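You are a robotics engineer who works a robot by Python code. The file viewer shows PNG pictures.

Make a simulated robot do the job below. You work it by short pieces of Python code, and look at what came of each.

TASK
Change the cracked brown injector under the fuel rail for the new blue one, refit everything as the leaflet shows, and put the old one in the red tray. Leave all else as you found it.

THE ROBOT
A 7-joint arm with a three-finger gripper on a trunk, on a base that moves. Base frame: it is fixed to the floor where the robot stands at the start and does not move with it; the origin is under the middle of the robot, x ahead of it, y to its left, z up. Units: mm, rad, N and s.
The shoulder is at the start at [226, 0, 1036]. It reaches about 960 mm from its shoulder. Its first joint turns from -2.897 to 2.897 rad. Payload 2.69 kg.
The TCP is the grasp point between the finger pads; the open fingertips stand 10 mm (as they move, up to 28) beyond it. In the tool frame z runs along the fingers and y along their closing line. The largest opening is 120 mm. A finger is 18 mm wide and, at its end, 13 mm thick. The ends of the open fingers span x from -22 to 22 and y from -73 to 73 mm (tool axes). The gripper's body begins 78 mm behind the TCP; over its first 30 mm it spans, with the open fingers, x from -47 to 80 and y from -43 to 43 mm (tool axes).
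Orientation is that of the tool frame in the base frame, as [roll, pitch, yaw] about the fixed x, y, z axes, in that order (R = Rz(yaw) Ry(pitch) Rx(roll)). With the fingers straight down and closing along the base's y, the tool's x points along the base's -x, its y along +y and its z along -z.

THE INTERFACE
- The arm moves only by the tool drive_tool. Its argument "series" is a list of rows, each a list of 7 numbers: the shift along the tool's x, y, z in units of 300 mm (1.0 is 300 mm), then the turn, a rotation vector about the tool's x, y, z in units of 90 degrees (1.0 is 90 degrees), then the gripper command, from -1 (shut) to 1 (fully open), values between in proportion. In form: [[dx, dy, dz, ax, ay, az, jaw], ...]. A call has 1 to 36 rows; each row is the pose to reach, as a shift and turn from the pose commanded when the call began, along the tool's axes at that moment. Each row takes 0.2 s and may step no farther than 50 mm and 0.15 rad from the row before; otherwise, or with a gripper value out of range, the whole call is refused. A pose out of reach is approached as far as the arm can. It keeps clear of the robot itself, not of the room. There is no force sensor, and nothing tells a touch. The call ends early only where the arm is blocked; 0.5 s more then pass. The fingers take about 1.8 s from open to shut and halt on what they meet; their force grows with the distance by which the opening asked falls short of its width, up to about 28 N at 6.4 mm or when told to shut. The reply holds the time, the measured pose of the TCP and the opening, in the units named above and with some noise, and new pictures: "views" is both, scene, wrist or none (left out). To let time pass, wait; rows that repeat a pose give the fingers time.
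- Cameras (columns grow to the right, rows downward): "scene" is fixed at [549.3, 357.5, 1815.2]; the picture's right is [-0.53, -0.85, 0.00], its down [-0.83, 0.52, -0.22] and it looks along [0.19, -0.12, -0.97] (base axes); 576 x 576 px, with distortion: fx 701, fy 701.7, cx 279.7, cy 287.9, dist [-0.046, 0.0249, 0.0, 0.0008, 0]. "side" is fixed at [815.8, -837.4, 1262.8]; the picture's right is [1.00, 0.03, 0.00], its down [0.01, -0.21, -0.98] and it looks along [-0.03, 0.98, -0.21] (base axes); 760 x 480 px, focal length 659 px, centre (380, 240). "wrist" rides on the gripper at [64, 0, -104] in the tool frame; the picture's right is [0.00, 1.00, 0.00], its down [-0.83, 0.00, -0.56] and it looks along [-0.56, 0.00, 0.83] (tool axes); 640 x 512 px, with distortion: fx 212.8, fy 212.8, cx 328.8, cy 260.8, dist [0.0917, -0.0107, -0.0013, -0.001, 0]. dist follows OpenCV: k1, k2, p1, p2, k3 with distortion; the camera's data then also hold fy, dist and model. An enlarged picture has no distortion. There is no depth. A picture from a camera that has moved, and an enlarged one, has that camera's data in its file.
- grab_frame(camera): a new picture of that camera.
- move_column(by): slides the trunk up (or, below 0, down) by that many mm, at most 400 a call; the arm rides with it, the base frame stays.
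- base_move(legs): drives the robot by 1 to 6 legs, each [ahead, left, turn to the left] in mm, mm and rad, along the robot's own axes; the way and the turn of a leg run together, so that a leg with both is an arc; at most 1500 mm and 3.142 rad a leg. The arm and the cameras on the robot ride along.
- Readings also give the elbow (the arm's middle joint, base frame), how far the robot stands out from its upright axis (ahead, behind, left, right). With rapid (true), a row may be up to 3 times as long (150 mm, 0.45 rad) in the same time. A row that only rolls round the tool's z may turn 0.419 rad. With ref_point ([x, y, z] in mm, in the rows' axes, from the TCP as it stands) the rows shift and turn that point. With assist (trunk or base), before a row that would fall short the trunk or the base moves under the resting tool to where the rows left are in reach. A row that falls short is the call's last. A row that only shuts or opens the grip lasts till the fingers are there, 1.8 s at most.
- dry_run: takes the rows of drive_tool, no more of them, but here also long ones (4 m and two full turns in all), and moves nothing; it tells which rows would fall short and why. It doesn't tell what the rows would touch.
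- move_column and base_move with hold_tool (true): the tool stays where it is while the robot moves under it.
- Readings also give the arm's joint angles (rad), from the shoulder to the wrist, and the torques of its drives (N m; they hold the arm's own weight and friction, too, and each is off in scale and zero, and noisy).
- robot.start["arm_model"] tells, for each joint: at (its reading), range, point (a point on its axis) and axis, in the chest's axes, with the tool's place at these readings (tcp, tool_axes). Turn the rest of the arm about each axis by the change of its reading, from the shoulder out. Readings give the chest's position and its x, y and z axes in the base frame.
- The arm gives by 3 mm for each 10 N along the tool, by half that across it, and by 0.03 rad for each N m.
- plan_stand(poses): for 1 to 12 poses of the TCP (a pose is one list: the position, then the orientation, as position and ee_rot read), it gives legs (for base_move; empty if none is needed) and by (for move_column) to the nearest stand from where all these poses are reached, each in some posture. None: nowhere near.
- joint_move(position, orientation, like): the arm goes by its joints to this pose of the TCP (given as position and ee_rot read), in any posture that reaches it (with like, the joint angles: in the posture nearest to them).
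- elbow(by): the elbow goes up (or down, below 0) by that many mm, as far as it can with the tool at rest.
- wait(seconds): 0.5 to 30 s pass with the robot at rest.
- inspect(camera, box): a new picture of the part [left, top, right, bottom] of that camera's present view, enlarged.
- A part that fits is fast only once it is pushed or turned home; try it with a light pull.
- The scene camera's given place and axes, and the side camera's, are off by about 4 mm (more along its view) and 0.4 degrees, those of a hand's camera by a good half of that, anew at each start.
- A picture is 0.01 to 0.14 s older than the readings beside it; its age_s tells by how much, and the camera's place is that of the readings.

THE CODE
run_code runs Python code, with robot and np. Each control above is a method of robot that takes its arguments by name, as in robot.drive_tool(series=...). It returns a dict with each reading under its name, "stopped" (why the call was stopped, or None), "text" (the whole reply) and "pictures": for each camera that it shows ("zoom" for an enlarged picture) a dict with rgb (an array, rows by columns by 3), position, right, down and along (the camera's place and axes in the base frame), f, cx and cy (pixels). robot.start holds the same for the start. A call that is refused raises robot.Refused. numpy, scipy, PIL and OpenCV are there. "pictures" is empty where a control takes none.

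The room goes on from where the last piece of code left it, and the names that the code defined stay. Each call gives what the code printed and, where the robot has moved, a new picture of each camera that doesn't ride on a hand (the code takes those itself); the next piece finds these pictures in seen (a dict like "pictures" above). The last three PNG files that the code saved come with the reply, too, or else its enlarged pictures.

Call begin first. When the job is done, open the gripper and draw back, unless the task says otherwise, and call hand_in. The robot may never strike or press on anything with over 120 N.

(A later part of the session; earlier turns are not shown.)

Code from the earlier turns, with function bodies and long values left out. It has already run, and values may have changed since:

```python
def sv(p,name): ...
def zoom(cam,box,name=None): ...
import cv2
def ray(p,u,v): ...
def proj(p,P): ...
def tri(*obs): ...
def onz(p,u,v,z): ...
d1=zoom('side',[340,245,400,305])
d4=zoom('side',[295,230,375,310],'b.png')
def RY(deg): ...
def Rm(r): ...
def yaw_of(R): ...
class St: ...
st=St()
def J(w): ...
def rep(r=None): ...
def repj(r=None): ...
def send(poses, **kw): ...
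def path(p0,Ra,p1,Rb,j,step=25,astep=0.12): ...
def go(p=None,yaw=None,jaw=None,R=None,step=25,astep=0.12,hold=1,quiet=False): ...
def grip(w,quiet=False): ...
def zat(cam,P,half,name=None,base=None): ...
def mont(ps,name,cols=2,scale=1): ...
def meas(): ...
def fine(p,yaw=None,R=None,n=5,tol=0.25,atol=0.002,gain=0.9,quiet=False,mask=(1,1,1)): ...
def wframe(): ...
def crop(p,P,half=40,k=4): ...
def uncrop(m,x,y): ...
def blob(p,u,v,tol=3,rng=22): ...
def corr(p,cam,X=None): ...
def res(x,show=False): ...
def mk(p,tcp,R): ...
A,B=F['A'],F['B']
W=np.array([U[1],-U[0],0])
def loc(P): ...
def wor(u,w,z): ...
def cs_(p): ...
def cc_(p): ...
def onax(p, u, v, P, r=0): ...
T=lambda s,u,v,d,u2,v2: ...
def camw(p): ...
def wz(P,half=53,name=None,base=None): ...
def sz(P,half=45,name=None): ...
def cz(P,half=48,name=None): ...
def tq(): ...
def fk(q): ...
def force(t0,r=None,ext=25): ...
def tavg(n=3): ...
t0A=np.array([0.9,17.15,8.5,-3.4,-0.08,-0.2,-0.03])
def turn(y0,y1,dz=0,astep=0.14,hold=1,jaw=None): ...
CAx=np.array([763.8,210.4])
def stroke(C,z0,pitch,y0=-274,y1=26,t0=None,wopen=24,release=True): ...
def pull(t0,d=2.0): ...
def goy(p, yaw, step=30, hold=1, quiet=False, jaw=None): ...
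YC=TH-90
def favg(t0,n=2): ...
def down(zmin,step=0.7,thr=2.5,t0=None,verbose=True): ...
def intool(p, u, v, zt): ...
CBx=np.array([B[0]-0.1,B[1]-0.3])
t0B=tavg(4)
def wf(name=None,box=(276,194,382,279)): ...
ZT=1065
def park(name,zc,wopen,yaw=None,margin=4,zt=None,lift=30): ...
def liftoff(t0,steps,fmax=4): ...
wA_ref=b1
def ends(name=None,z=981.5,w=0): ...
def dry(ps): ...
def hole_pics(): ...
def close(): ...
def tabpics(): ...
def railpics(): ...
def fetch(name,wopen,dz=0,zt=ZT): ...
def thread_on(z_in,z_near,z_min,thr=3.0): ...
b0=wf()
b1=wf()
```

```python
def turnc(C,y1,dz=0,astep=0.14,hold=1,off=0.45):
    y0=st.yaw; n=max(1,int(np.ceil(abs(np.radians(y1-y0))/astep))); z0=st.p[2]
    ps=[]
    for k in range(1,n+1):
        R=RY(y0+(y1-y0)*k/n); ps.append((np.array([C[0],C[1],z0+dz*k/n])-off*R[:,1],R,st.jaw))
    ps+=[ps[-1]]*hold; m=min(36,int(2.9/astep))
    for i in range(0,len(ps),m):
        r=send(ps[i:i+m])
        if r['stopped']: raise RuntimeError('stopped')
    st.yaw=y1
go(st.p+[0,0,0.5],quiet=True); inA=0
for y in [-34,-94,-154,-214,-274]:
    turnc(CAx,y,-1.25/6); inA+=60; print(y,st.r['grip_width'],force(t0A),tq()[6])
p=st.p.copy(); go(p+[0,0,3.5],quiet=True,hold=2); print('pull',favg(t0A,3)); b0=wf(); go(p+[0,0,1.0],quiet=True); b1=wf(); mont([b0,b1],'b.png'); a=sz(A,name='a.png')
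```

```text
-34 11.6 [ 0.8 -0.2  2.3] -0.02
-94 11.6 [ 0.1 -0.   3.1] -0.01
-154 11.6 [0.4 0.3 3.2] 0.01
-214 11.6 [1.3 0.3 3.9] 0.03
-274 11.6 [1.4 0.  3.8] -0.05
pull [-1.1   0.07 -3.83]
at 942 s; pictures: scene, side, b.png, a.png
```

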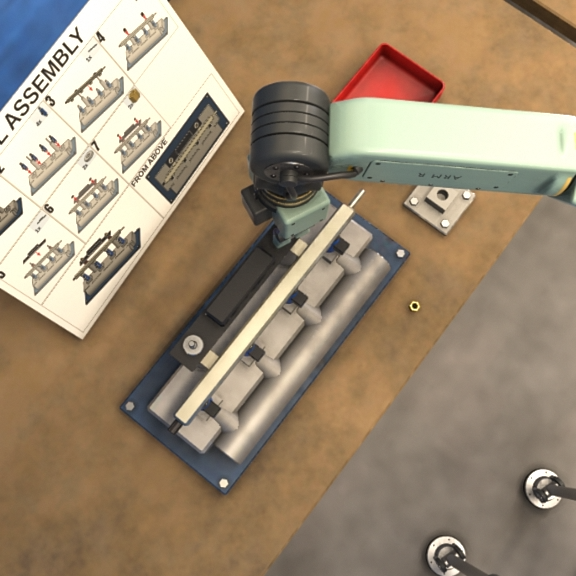

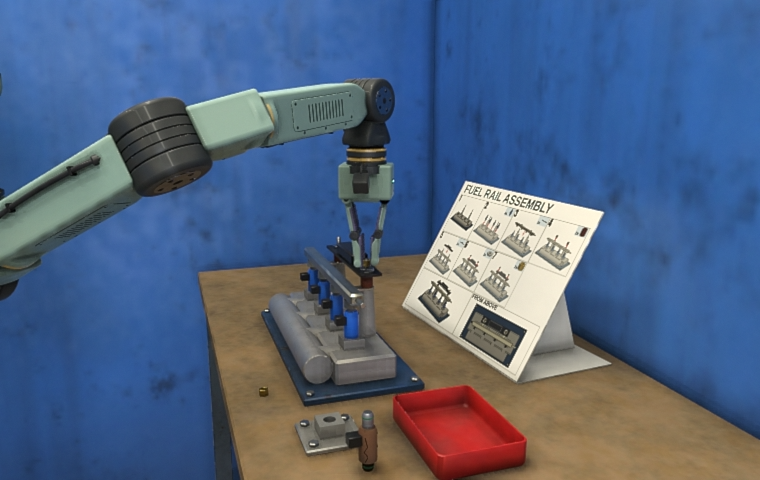

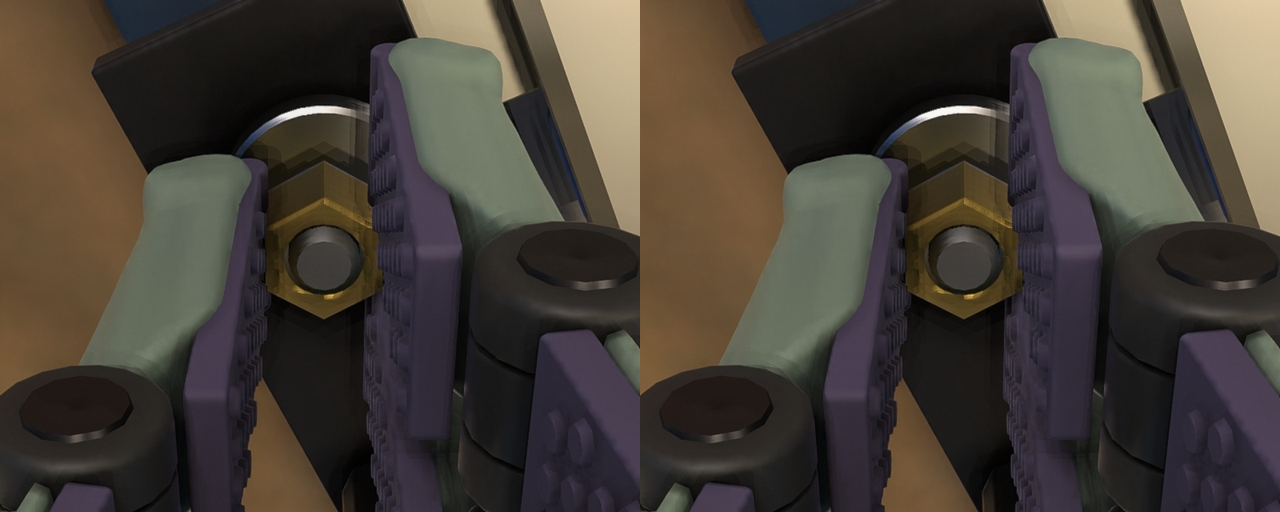

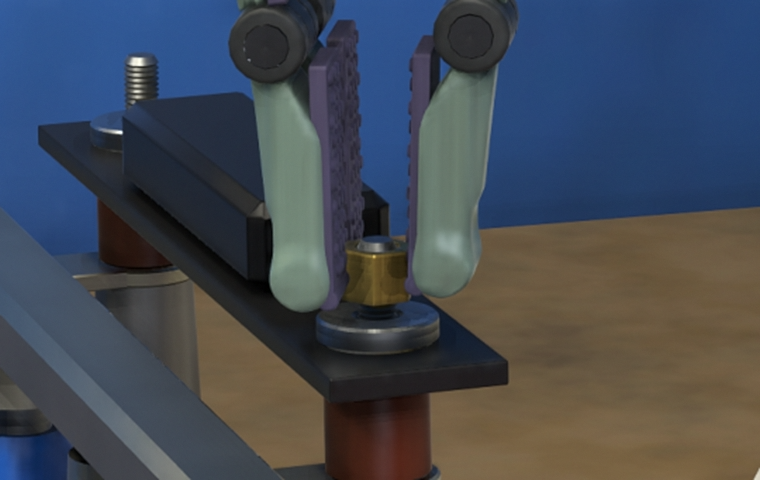

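```python
def regrip(C,z,y):
    grip(22,quiet=True); go(st.p+[0,0,1019.5+15-st.p[2]],step=8,quiet=True,hold=0); turnc(C,y,0,hold=0)
    go([st.p[0],st.p[1],z],step=6,quiet=True); return close()
def zfor(n): return 1019.5+5-1.25*n/360
for k in range(3):
    g=regrip(CAx,zfor(inA),26); out=[]
    for y in [-124,-274]:
        turnc(CAx,y,-1.25*150/360); inA+=150; out.append((st.r['grip_width'],force(t0A).tolist(),float(tq()[6])))
    print(inA,g,out)
a=sz(A,name='a.png'); wf('b.png')
```

```text
600 12.5 [(11.5, [0.2, 0.3, 0.4], -0.03), (11.5, [0.4, -0.4, 0.7], -0.09)]
900 11.9 [(11.7, [-1.4, 0.1, -5.2], 0.06), (11.7, [-1.8, -0.7, -4.3], -0.02)]
1200 12.1 [(11.7, [0.1, 0.4, 0.3], 0.03), (11.7, [0.2, -0.0, 0.7], 0.04)]
at 1007 s; pictures: scene, side, a.png, b.png
```

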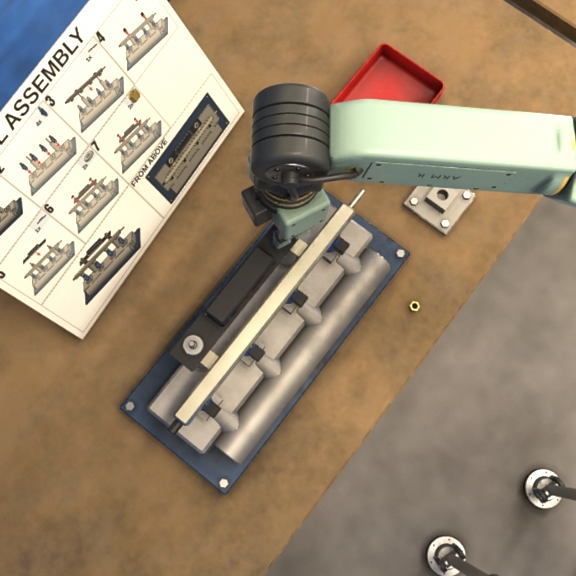

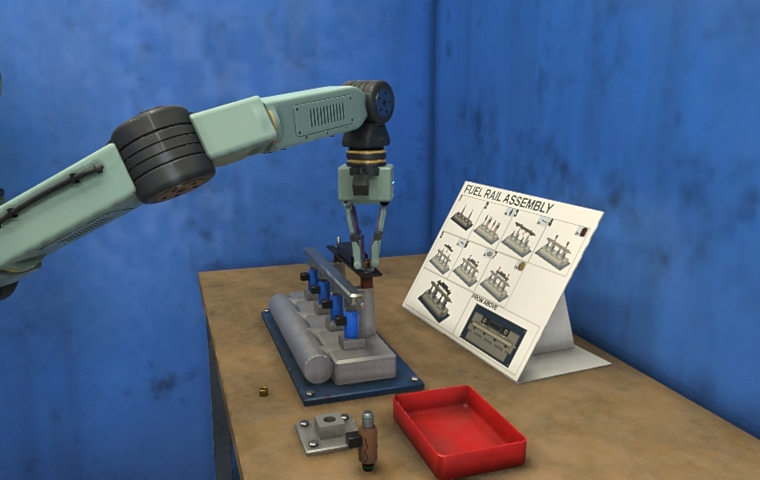

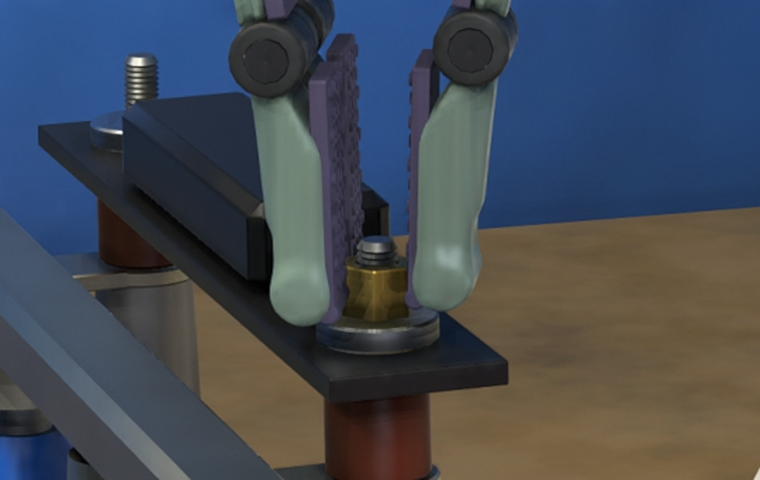

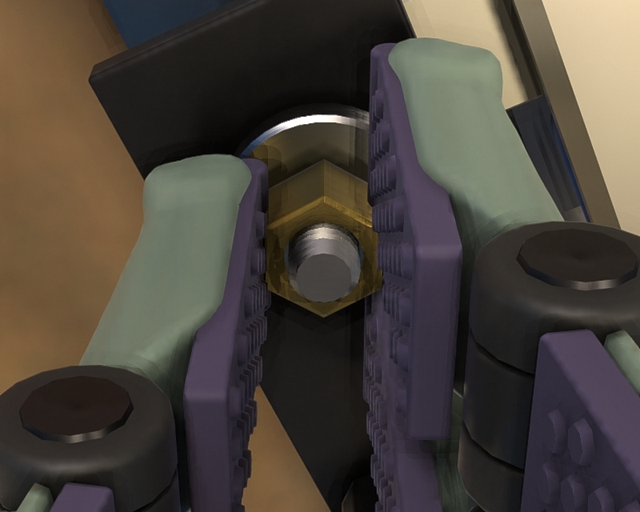

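```python
def t7(n=3): return float(np.mean([tq()[6]]+[robot.wait(seconds=0.5)['joint torques'][6] for i in range(n-1)]))
def tighten(C,n,t0,lim=0.25):
    g=regrip(C,zfor(n),26); turnc(C,-94,-1.25/3); n+=120; g=st.r['grip_width']; print('base',g,t7())
    while st.yaw>-284:
        d=10 if (n<1400 and t7(1)<0.1) else 4
        turnc(C,st.yaw-d,-1.25*d/360); n+=d; t=t7(2)
        print(n,'yaw %.0f/%.1f'%(st.yaw,(yaw_of(Rm(st.r))-st.yaw+180)%360-180),'t7 %.2f'%t,st.r['grip_width'],force(t0))
        if t>lim or st.r['grip_width']>g+0.9: break
    return n
inA=tighten(CAx,inA,t0A); a=sz(A,name='a.png'); wf('b.png')
```

```text
base 11.8 -0.04
1330 yaw -104/0.1 t7 -0.03 11.6 [ 0.3 -0.1  0.6]
1340 yaw -114/-0.1 t7 0.01 11.6 [-0.6  0.   0.7]
1350 yaw -124/-0.1 t7 -0.02 11.6 [-0.1 -0.2  0.4]
1360 yaw -134/-0.2 t7 0.02 11.6 [-1.1  0.2 -2.4]
1370 yaw -144/-0.1 t7 0.04 11.6 [-1.6 -0.1 -3.9]
1380 yaw -154/0.0 t7 0.01 11.6 [-1.6 -0.8 -4.2]
1390 yaw -164/0.0 t7 0.01 11.6 [-1.6 -0.2 -4.5]
1400 yaw -174/0.4 t7 -0.02 11.6 [-0.8 -0.3 -4.2]
1404 yaw -178/0.3 t7 0.04 11.6 [-1.5 -0.3 -4.8]
1408 yaw -182/-0.1 t7 0.04 11.6 [-2.  -0.5 -6.7]
1412 yaw -186/0.1 t7 0.07 11.6 [-1.6 -0.7 -5.5]
1416 yaw -190/0.1 t7 0.01 11.6 [-1.5 -0.5 -6.9]
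1420 yaw -194/0.1 t7 0.04 11.6 [-2.  -0.8 -6.8]
1424 yaw -198/0.2 t7 0.07 11.6 [-1.9 -0.7 -6.6]
1428 yaw -202/0.3 t7 0.09 11.6 [-2.3 -0.4 -7. ]
1432 yaw -206/0.5 t7 0.10 11.6 [-1.9 -0.1 -7.4]
1436 yaw -210/0.3 t7 0.08 11.6 [-0.  -1.7 -6.6]
1440 yaw -214/0.2 t7 0.08 11.6 [ 0.3 -2.7 -6.6]
1444 yaw -218/0.2 t7 0.10 11.6 [ 0.9 -2.5 -7.4]
1448 yaw -222/0.1 t7 0.10 11.6 [ 1.2 -2.3 -5.4]
1452 yaw -226/0.2 t7 0.08 11.6 [ 2.2 -2.3 -4.8]
1456 yaw -230/0.2 t7 0.09 11.6 [ 2.  -1.9 -4.8]
1460 yaw -234/0.3 t7 0.12 11.6 [ 1.  -2.5 -5.1]
1464 yaw -238/0.4 t7 0.14 11.6 [ 1.9 -1.8 -4.8]
1468 yaw -242/0.5 t7 0.11 11.6 [ 1.7 -2.3 -5. ]
1472 yaw -246/-0.0 t7 0.10 11.6 [ 2.  -2.  -4.7]
1476 yaw -250/0.2 t7 0.11 11.6 [ 1.3 -2.3 -4.8]
1480 yaw -254/0.3 t7 0.09 11.6 [ 1.4 -1.9 -5.2]
1484 yaw -258/0.2 t7 0.12 12.1 [ 2.1 -2.6 -3.9]
1488 yaw -262/0.2 t7 0.13 12.1 [ 1.2 -2.5 -4.9]
1492 yaw -266/0.5 t7 0.13 12.1 [ 1.3 -2.3 -4.6]
1496 yaw -270/0.6 t7 0.15 12.1 [ 1.6 -2.5 -5. ]
1500 yaw -274/0.4 t7 0.15 12.1 [ 1.4 -2.2 -4.9]
1504 yaw -278/0.3 t7 0.14 12.1 [ 1.9 -2.5 -4.3]
1508 yaw -282/0.4 t7 0.16 12.1 [ 1.3 -2.7 -5.1]
1512 yaw -286/0.4 t7 0.16 12.1 [ 1.5 -2.9 -5.1]
at 1065 s; pictures: scene, side, a.png, b.png
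```

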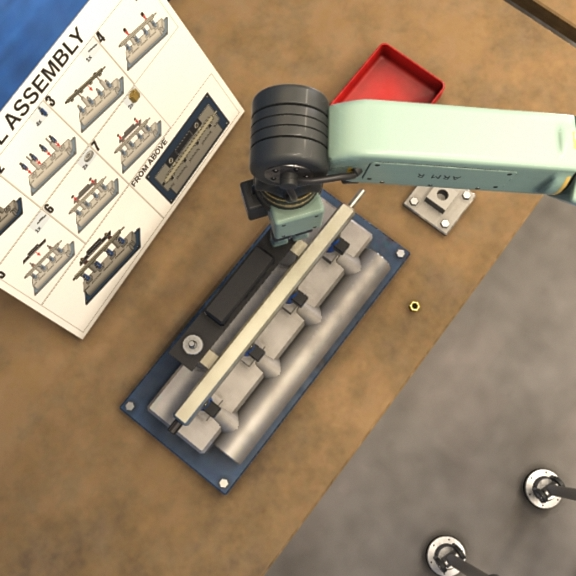

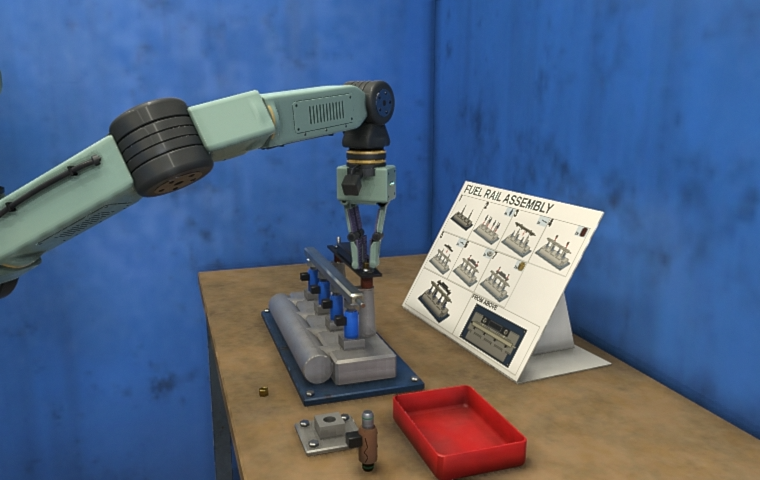

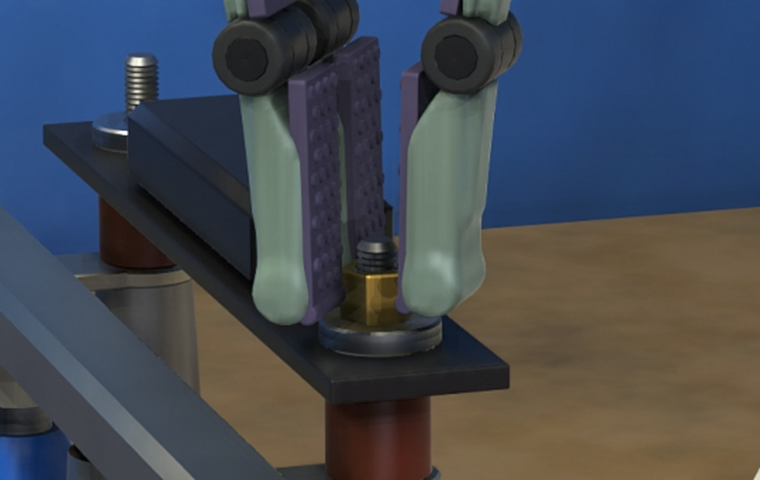

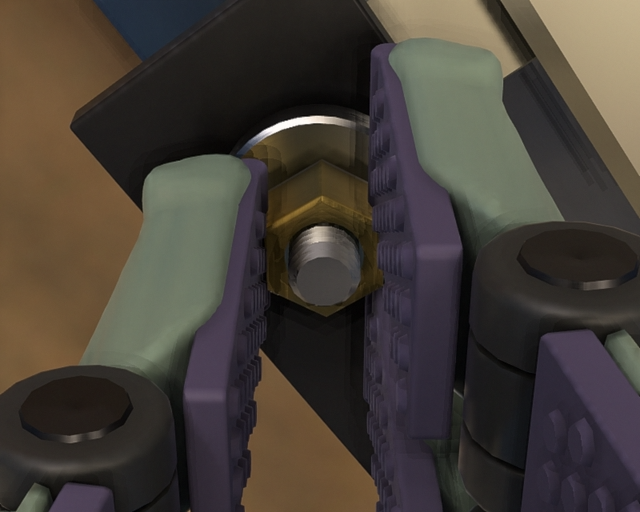

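```python
grip(22); b0=wf(); goy([st.p[0],st.p[1],ZT],st.yaw,step=8,quiet=True)
n1=zoom('side',[340,245,400,305]); 
def cr(p,x0,y0,x1,y1,k=3): return cv2.resize(np.asarray(p['rgb'])[y0:y1,x0:x1],None,fx=k,fy=k,interpolation=cv2.INTER_CUBIC)
mont([cr(d1,240,90,490,390),cr(n1,240,90,490,390)],'a.png'); sv(b0,'b.png')
```

```text
t1066 pos [ 764.2  211.4 1019.5] err [-0.03  1.12  0.25] rerr(mrad) [-4. -2. -3.] yaw 73.8 grip 22.0 stop None
at 1068 s; pictures: scene, side, a.png, b.png
```

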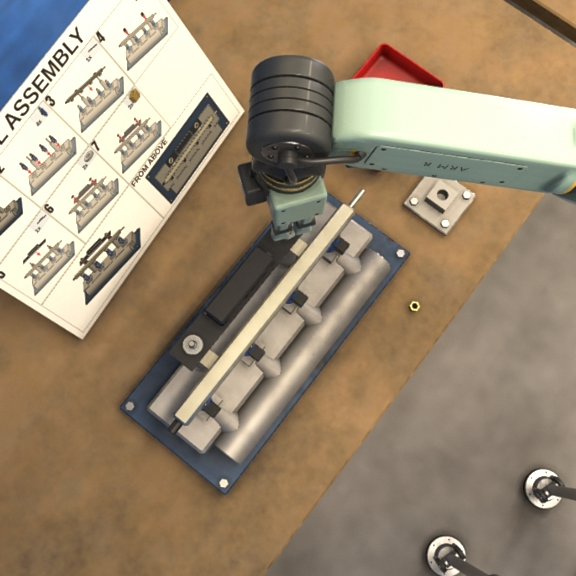

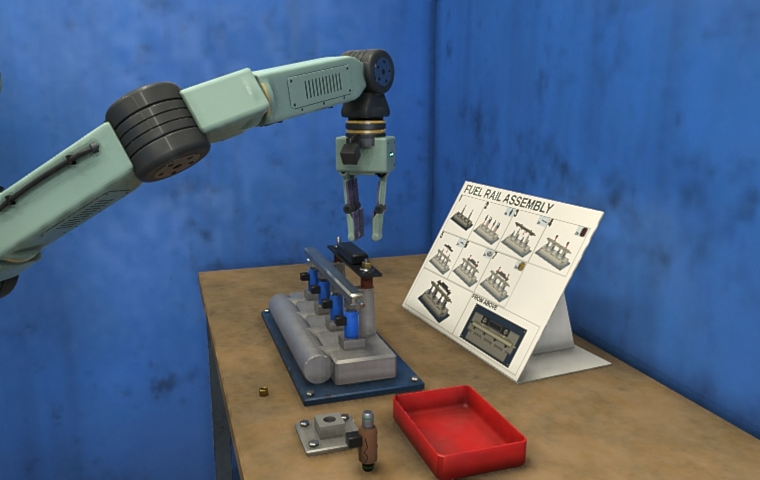

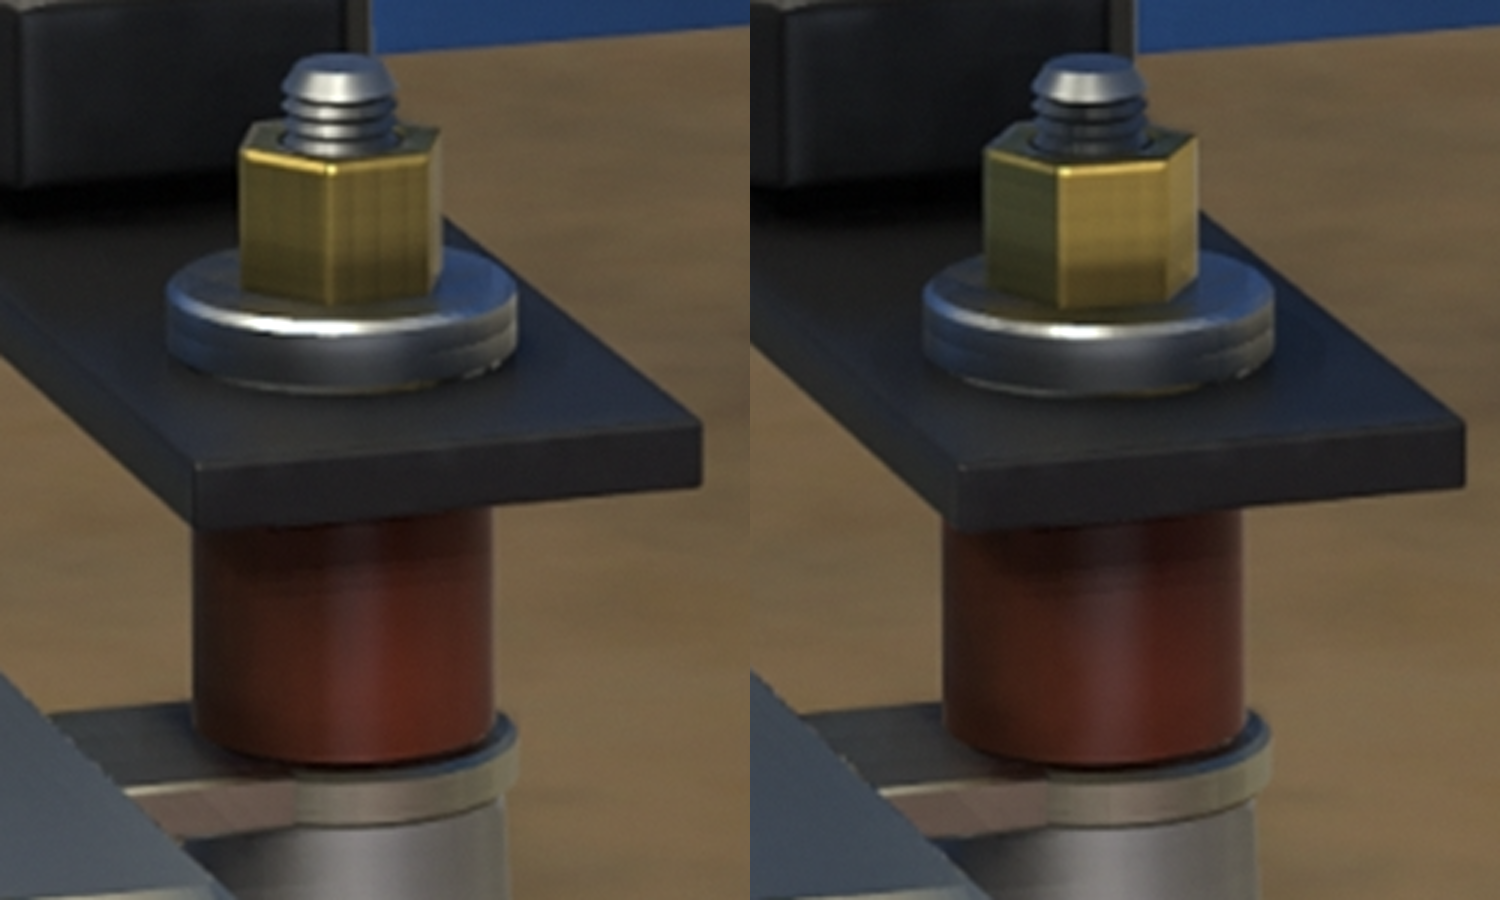

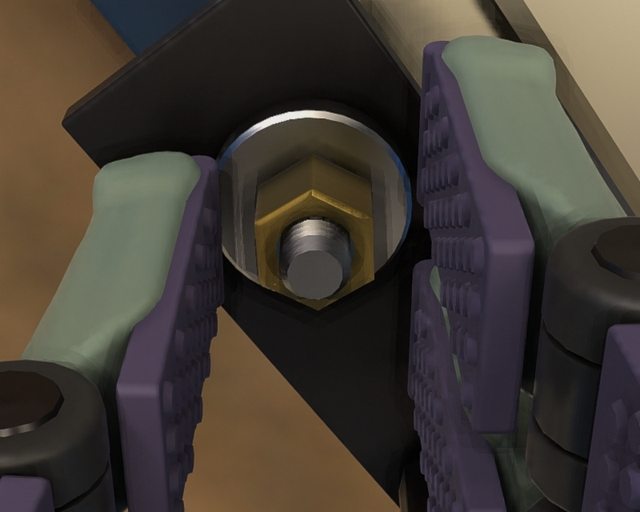

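```python
goy([st.p[0],st.p[1],ZT],YC,quiet=True)
b0,b1=fetch('nutB',24,0.9)
pB=np.array([*CBx,0])-0.45*RY(26)[:,1]-0.4*W
goy([st.p[0],st.p[1],ZT],YC,quiet=True); goy([pB[0],pB[1],ZT],26,quiet=True); goy([pB[0],pB[1],1045],26,step=6,quiet=True); b2=wf()
goy([pB[0],pB[1],1038.5],26,step=2); b3=wf()
mont([b0,b1,b2,b3],'b.png'); a=sz(B,name='a.png')
```

```text
held 12.1 12.1
t1091 pos [ 701.9  380.9 1037.8] err [-0.15  2.06 -0.7 ] rerr(mrad) [ 1. -1.  2.] yaw 26.1 grip 11.6 stop None
at 1091 s; pictures: scene, side, b.png, a.png
```

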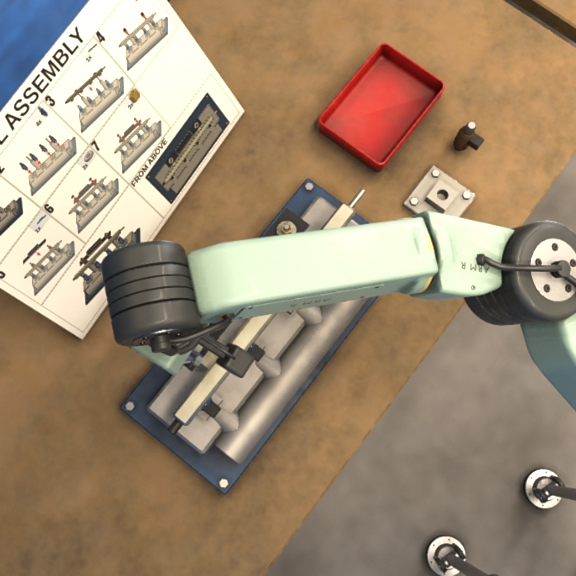

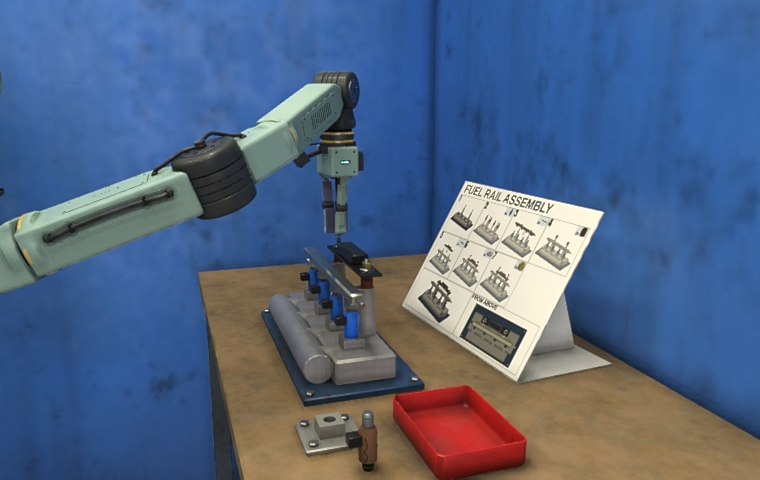

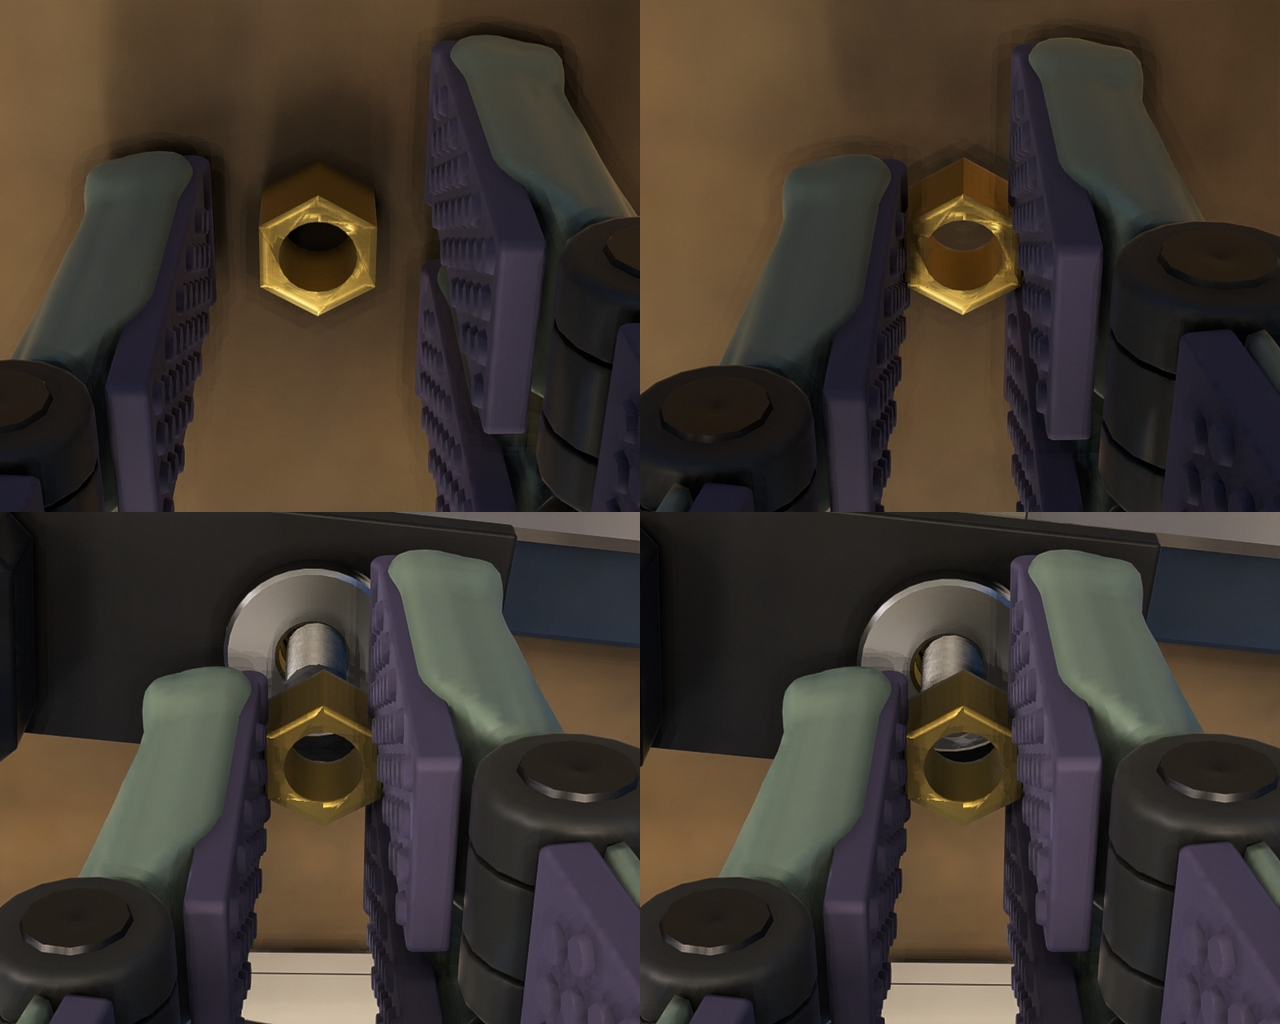

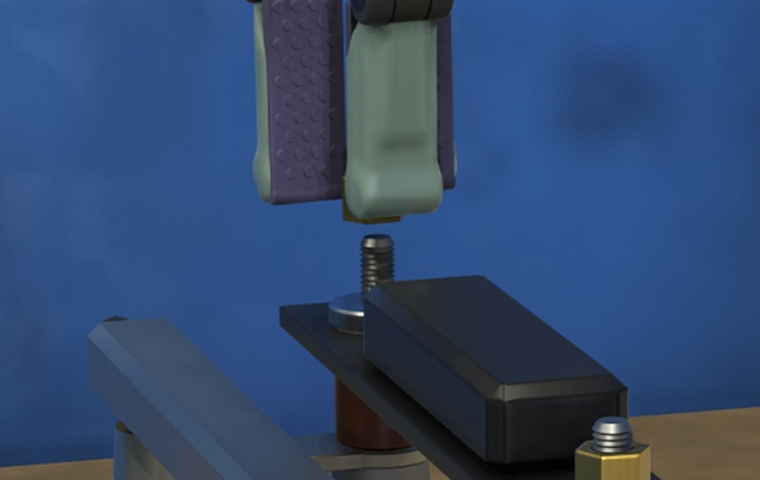

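```python
go(st.p+[0.95,-0.7,0],quiet=True,hold=2); b0=wf('b.png'); a=sz(B,name='a.png')
```

```text
at 1092 s; pictures: scene, side, b.png, a.png
```

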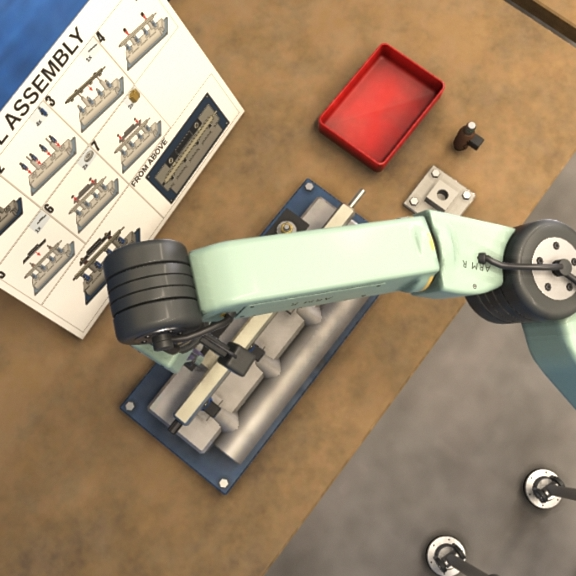

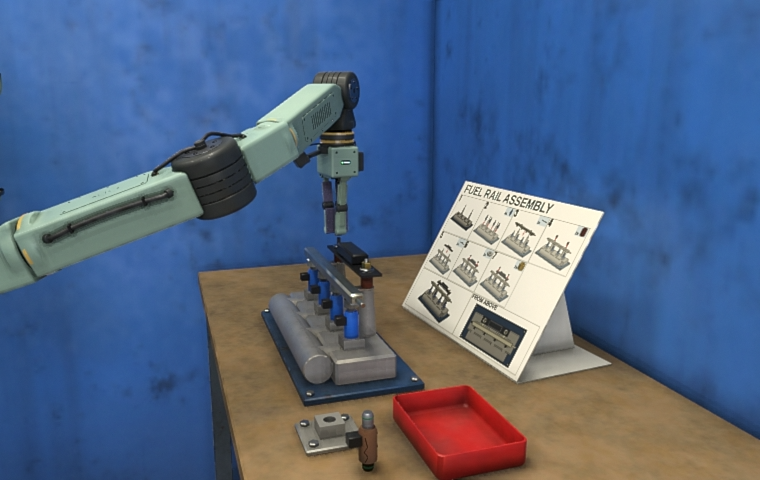

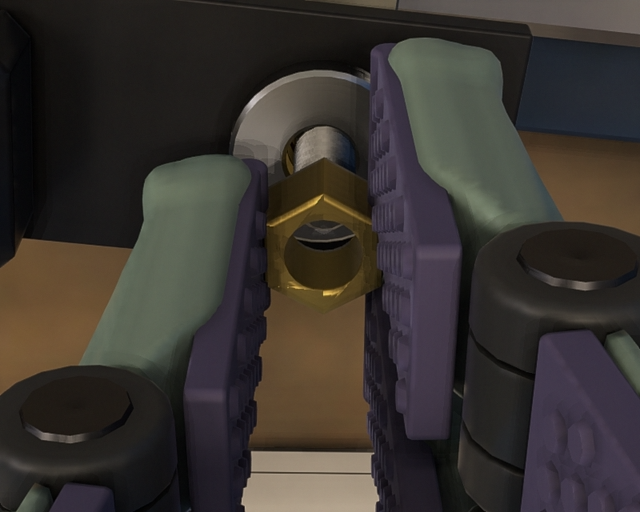

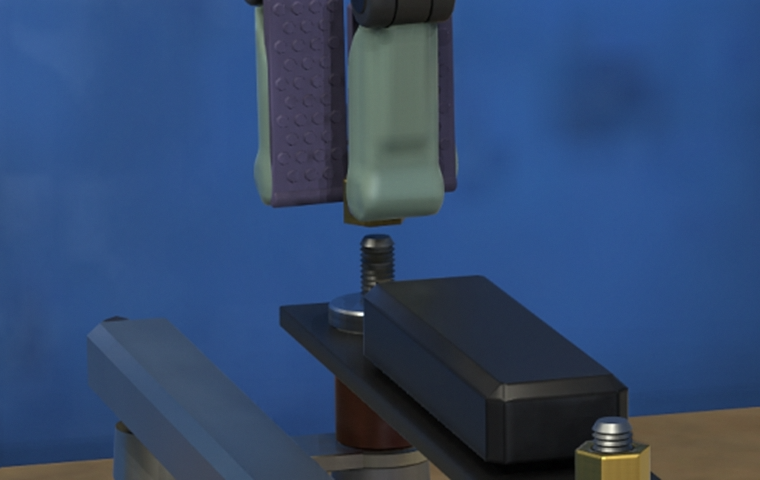

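```python
go(st.p-0.5*st.R[:,0],quiet=True)
hit,t0=down(1021,step=0.8,thr=2.5); print(st.p); b1=wf()
if hit and st.p[2]<1026:
    go(st.p+[0,0,0.3],quiet=True); inB=0; CB2=np.array([CBx[0]+0.1,CBx[1]-0.2])
    for y in [-34,-94,-154,-214,-274]:
        turnc(CB2,y,-1.25/6); inB+=60; print(y,st.r['grip_width'],force(t0B),tq()[6])
    p=st.p.copy(); go(p+[0,0,3.5],quiet=True,hold=2); print('pull',favg(t0B,3)); go(p+[0,0,1.0],quiet=True)
mont([b1,wf()],'b.png'); a=sz(B,name='a.png')
```

```text
[(1037.7, -0.0, -0.2, 0.3), (1036.9, 0.1, -0.3, 0.2), (1036.1, -0.0, 0.2, -0.0), (1035.3, -0.2, -0.0, 0.4), (1034.5, -0.2, -0.0, 0.6), (1033.7, -0.5, -0.1, 0.6), (1032.9, 0.1, 0.2, 0.2), (1032.1, 0.1, -0.2, -0.4), (1031.3, 0.0, -0.1, -0.0), (1030.5, -0.0, 0.1, -0.3), (1029.7, 0.1, 0.1, 0.1), (1028.9, -0.1, 0.0, 0.7), (1028.1, 0.1, -0.1, -0.1), (1027.3, 0.1, 0.1, 0.1), (1026.5, -0.5, 0.0, -0.1), (1025.7, -0.2, 0.1, 0.3), (1024.9, -0.2, -0.1, -0.2), (1024.1, -1.3, -0.3, 0.4), (1023.3, 0.2, 0.4, 2.4), (1022.5, 0.9, 0.4, 3.9)]
[ 703.45  378.36 1022.5 ]
-34 11.7 [ 3.8 -0.8  4.2] 0.04
-94 11.7 [ 3.5 -0.7  4. ] 0.01
-154 11.7 [ 1.2 -0.8  4.2] -0.03
-214 11.7 [ 2.4 -0.4  2.9] 0.06
-274 11.7 [ 2.3 -1.3  4.5] -0.03
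pull [ 1.9 -1.4 -3. ]
at 1119 s; pictures: scene, side, b.png, a.png
```

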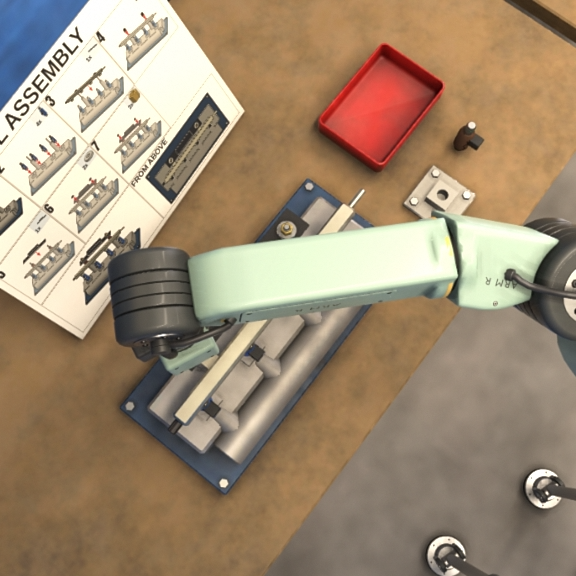

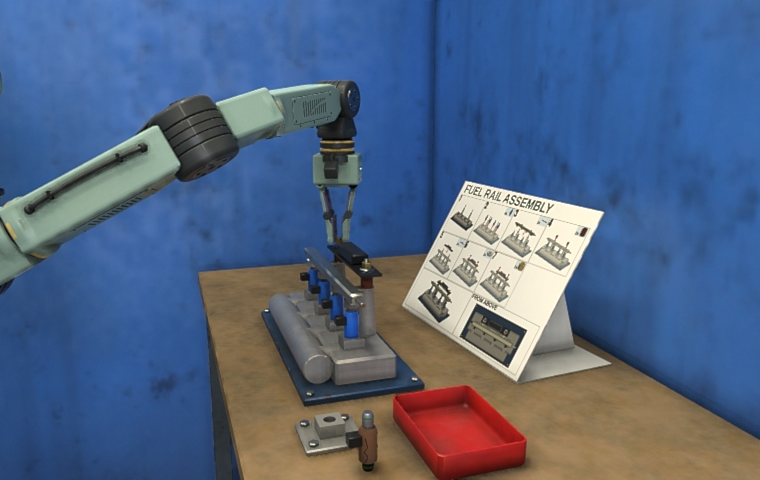

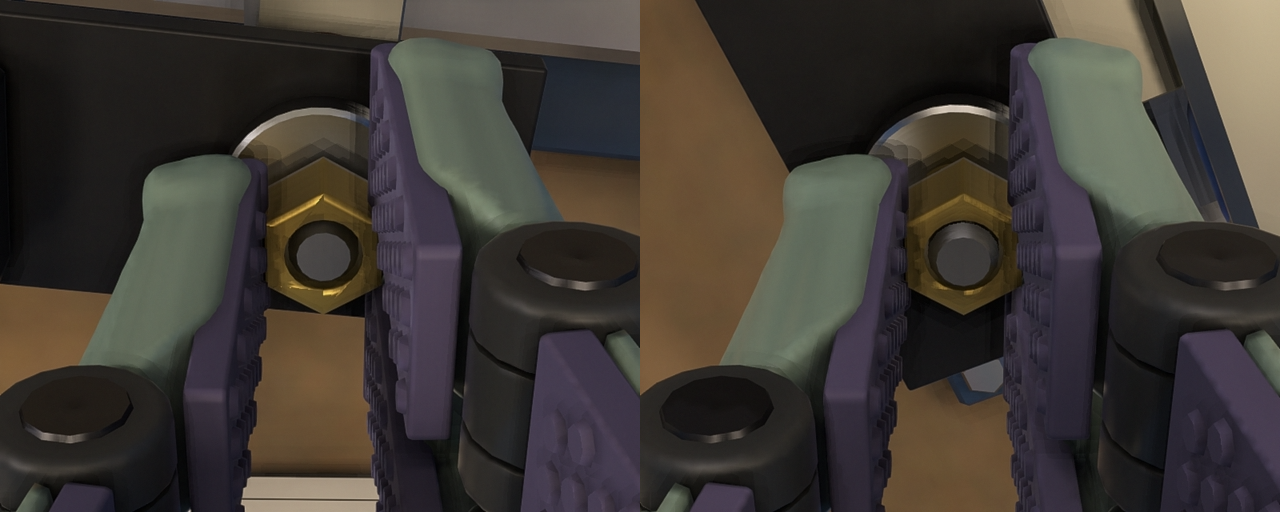

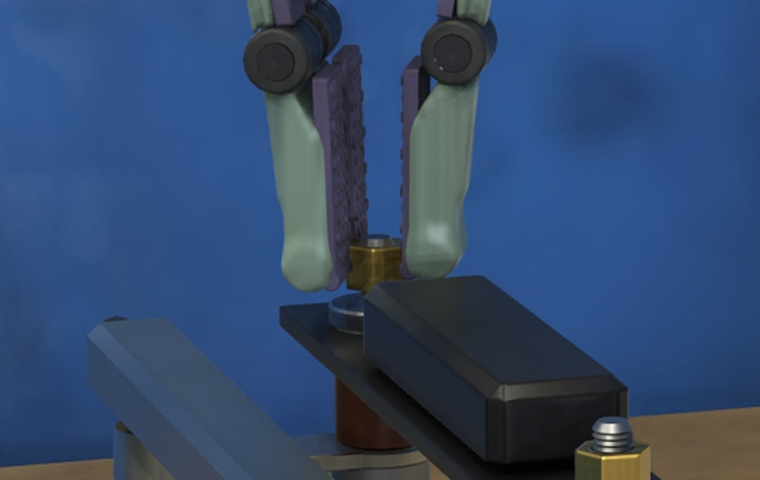

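```python
CB2=CB2+[0.3,-0.15]
for k in range(3):
    g=regrip(CB2,zfor(inB),26); out=[]
    for y in [-124,-274]:
        turnc(CB2,y,-1.25*150/360); inB+=150; out.append((st.r['grip_width'],force(t0B).tolist(),float(tq()[6])))
    print(inB,g,out,st.r['joint angles'][6])
regrip(CB2,zfor(inB),26); turnc(CB2,-134,-1.25*160/360); inB+=160; g=st.r['grip_width']; print('base',g,t7())
for y in [-154,-174,-194,-214,-229,-244,-259,-274]:
    d=st.yaw-y; turnc(CB2,y,-1.25*d/360,astep=0.09); inB+=d; t=t7(3)
    print(inB,'t7 %.2f'%t,st.r['grip_width'],force(t0B),st.r['joint angles'][6])
    if t>0.22 or st.r['grip_width']>g+0.9: break
a=sz(B,name='a.png'); wf('b.png')
```

```text
600 12.0 [(11.6, [0.5, 0.3, -0.1], 0.02), (11.6, [2.5, -0.9, -0.1], 0.01)] 2.827
900 13.1 [(13.1, [4.3, 0.9, 0.8], 0.0), (13.1, [0.3, -3.4, -0.1], -0.03)] 2.822
1200 11.9 [(11.7, [0.8, -1.0, -4.8], 0.08), (11.7, [1.1, -2.7, -5.1], 0.02)] 2.831
base 13.6 -0.010000000000000002
1380 t7 0.05 13.6 [3.2 2.2 0. ] 0.768
1400 t7 0.05 13.6 [ 1.9 -1.6  0.6] 1.103
1420 t7 0.05 13.6 [ 2.7 -1.1  1. ] 1.454
1440 t7 0.07 13.6 [ 2.2 -1.6  0.1] 1.796
1455 t7 0.09 13.6 [ 0.8 -3.4  0.2] 2.061
1470 t7 0.13 12.1 [ 2.6 -1.4 -0.3] 2.314
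1485 t7 0.08 12.1 [ 2.6 -1.2  0.5] 2.573
1500 t7 0.10 12.1 [ 2.7 -1.5  2.5] 2.822
at 1219 s; pictures: scene, side, a.png, b.png
```

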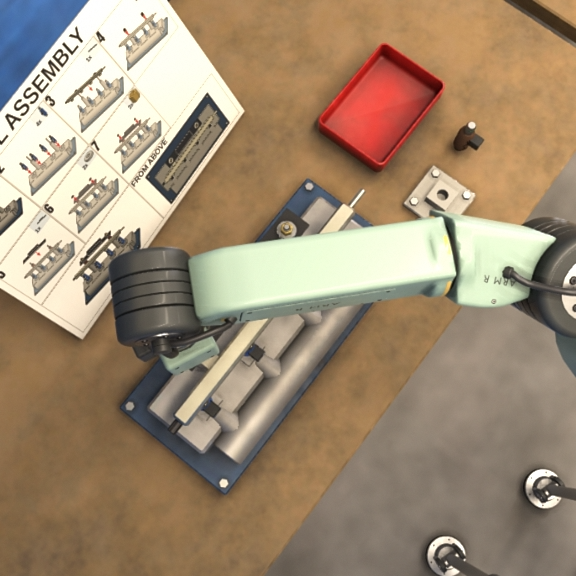

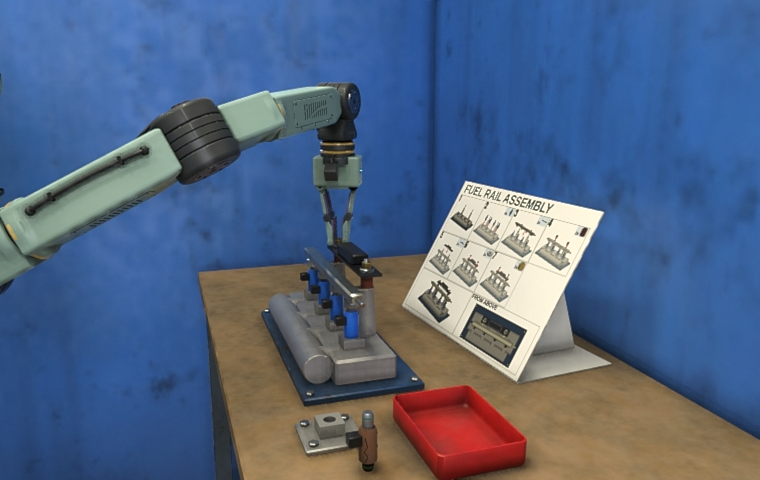

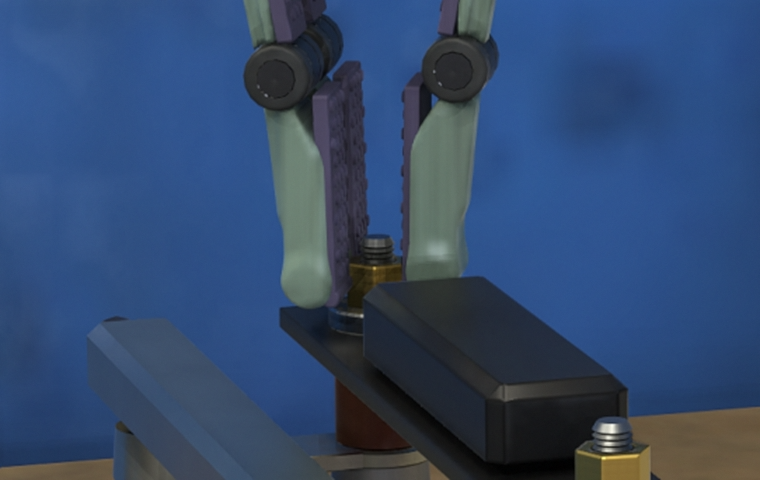

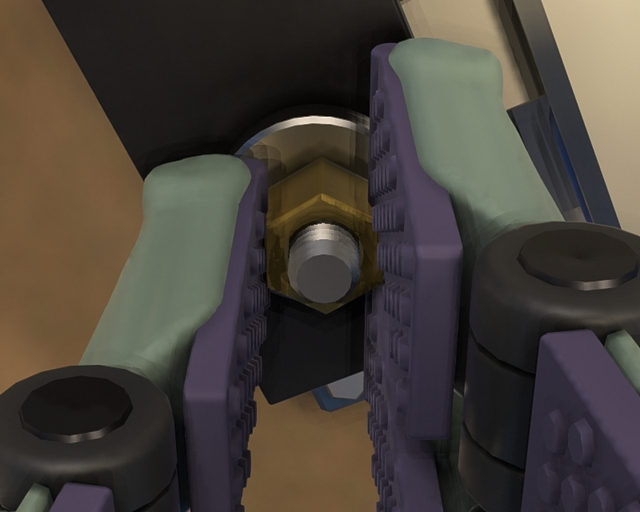

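```python
CB3=CB2+[0.3,-0.2]
g=regrip(CB3,1019.4,-91); b0=wf(); print(g,t7(4))
for k in range(6):
    turnc(CB3,st.yaw-6,-0.02,astep=0.09); inB+=6; t=t7(4); print(inB,'t7 %.2f'%t,st.r['grip_width'],force(t0B))
    if t>0.15 or st.r['grip_width']>g+0.9: break
b1=wf(); grip(22,quiet=True); b2=wf(); goy([st.p[0],st.p[1],ZT],st.yaw,step=8,quiet=True)
n4=zoom('side',[295,230,375,310]); mont([cr(d4,310,30,510,230,4),cr(n4,310,30,510,230,4)],'a.png'); mont([b0,b1,b2],'b.png',cols=3)
```

```text
12.1 -0.035
1506 t7 0.10 12.1 [ 0.5 -0.1 -0.5]
1512 t7 0.09 12.1 [ 0.7  0.5 -0.3]
1518 t7 0.09 12.1 [-0.1  0.1 -0.3]
1524 t7 0.09 12.1 [ 0.6 -0.  -0.4]
1530 t7 0.11 12.1 [ 0.7 -0.  -0.1]
1536 t7 0.15 12.1 [ 0.5 -0.  -0.2]
at 1247 s; pictures: scene, side, a.png, b.png
```

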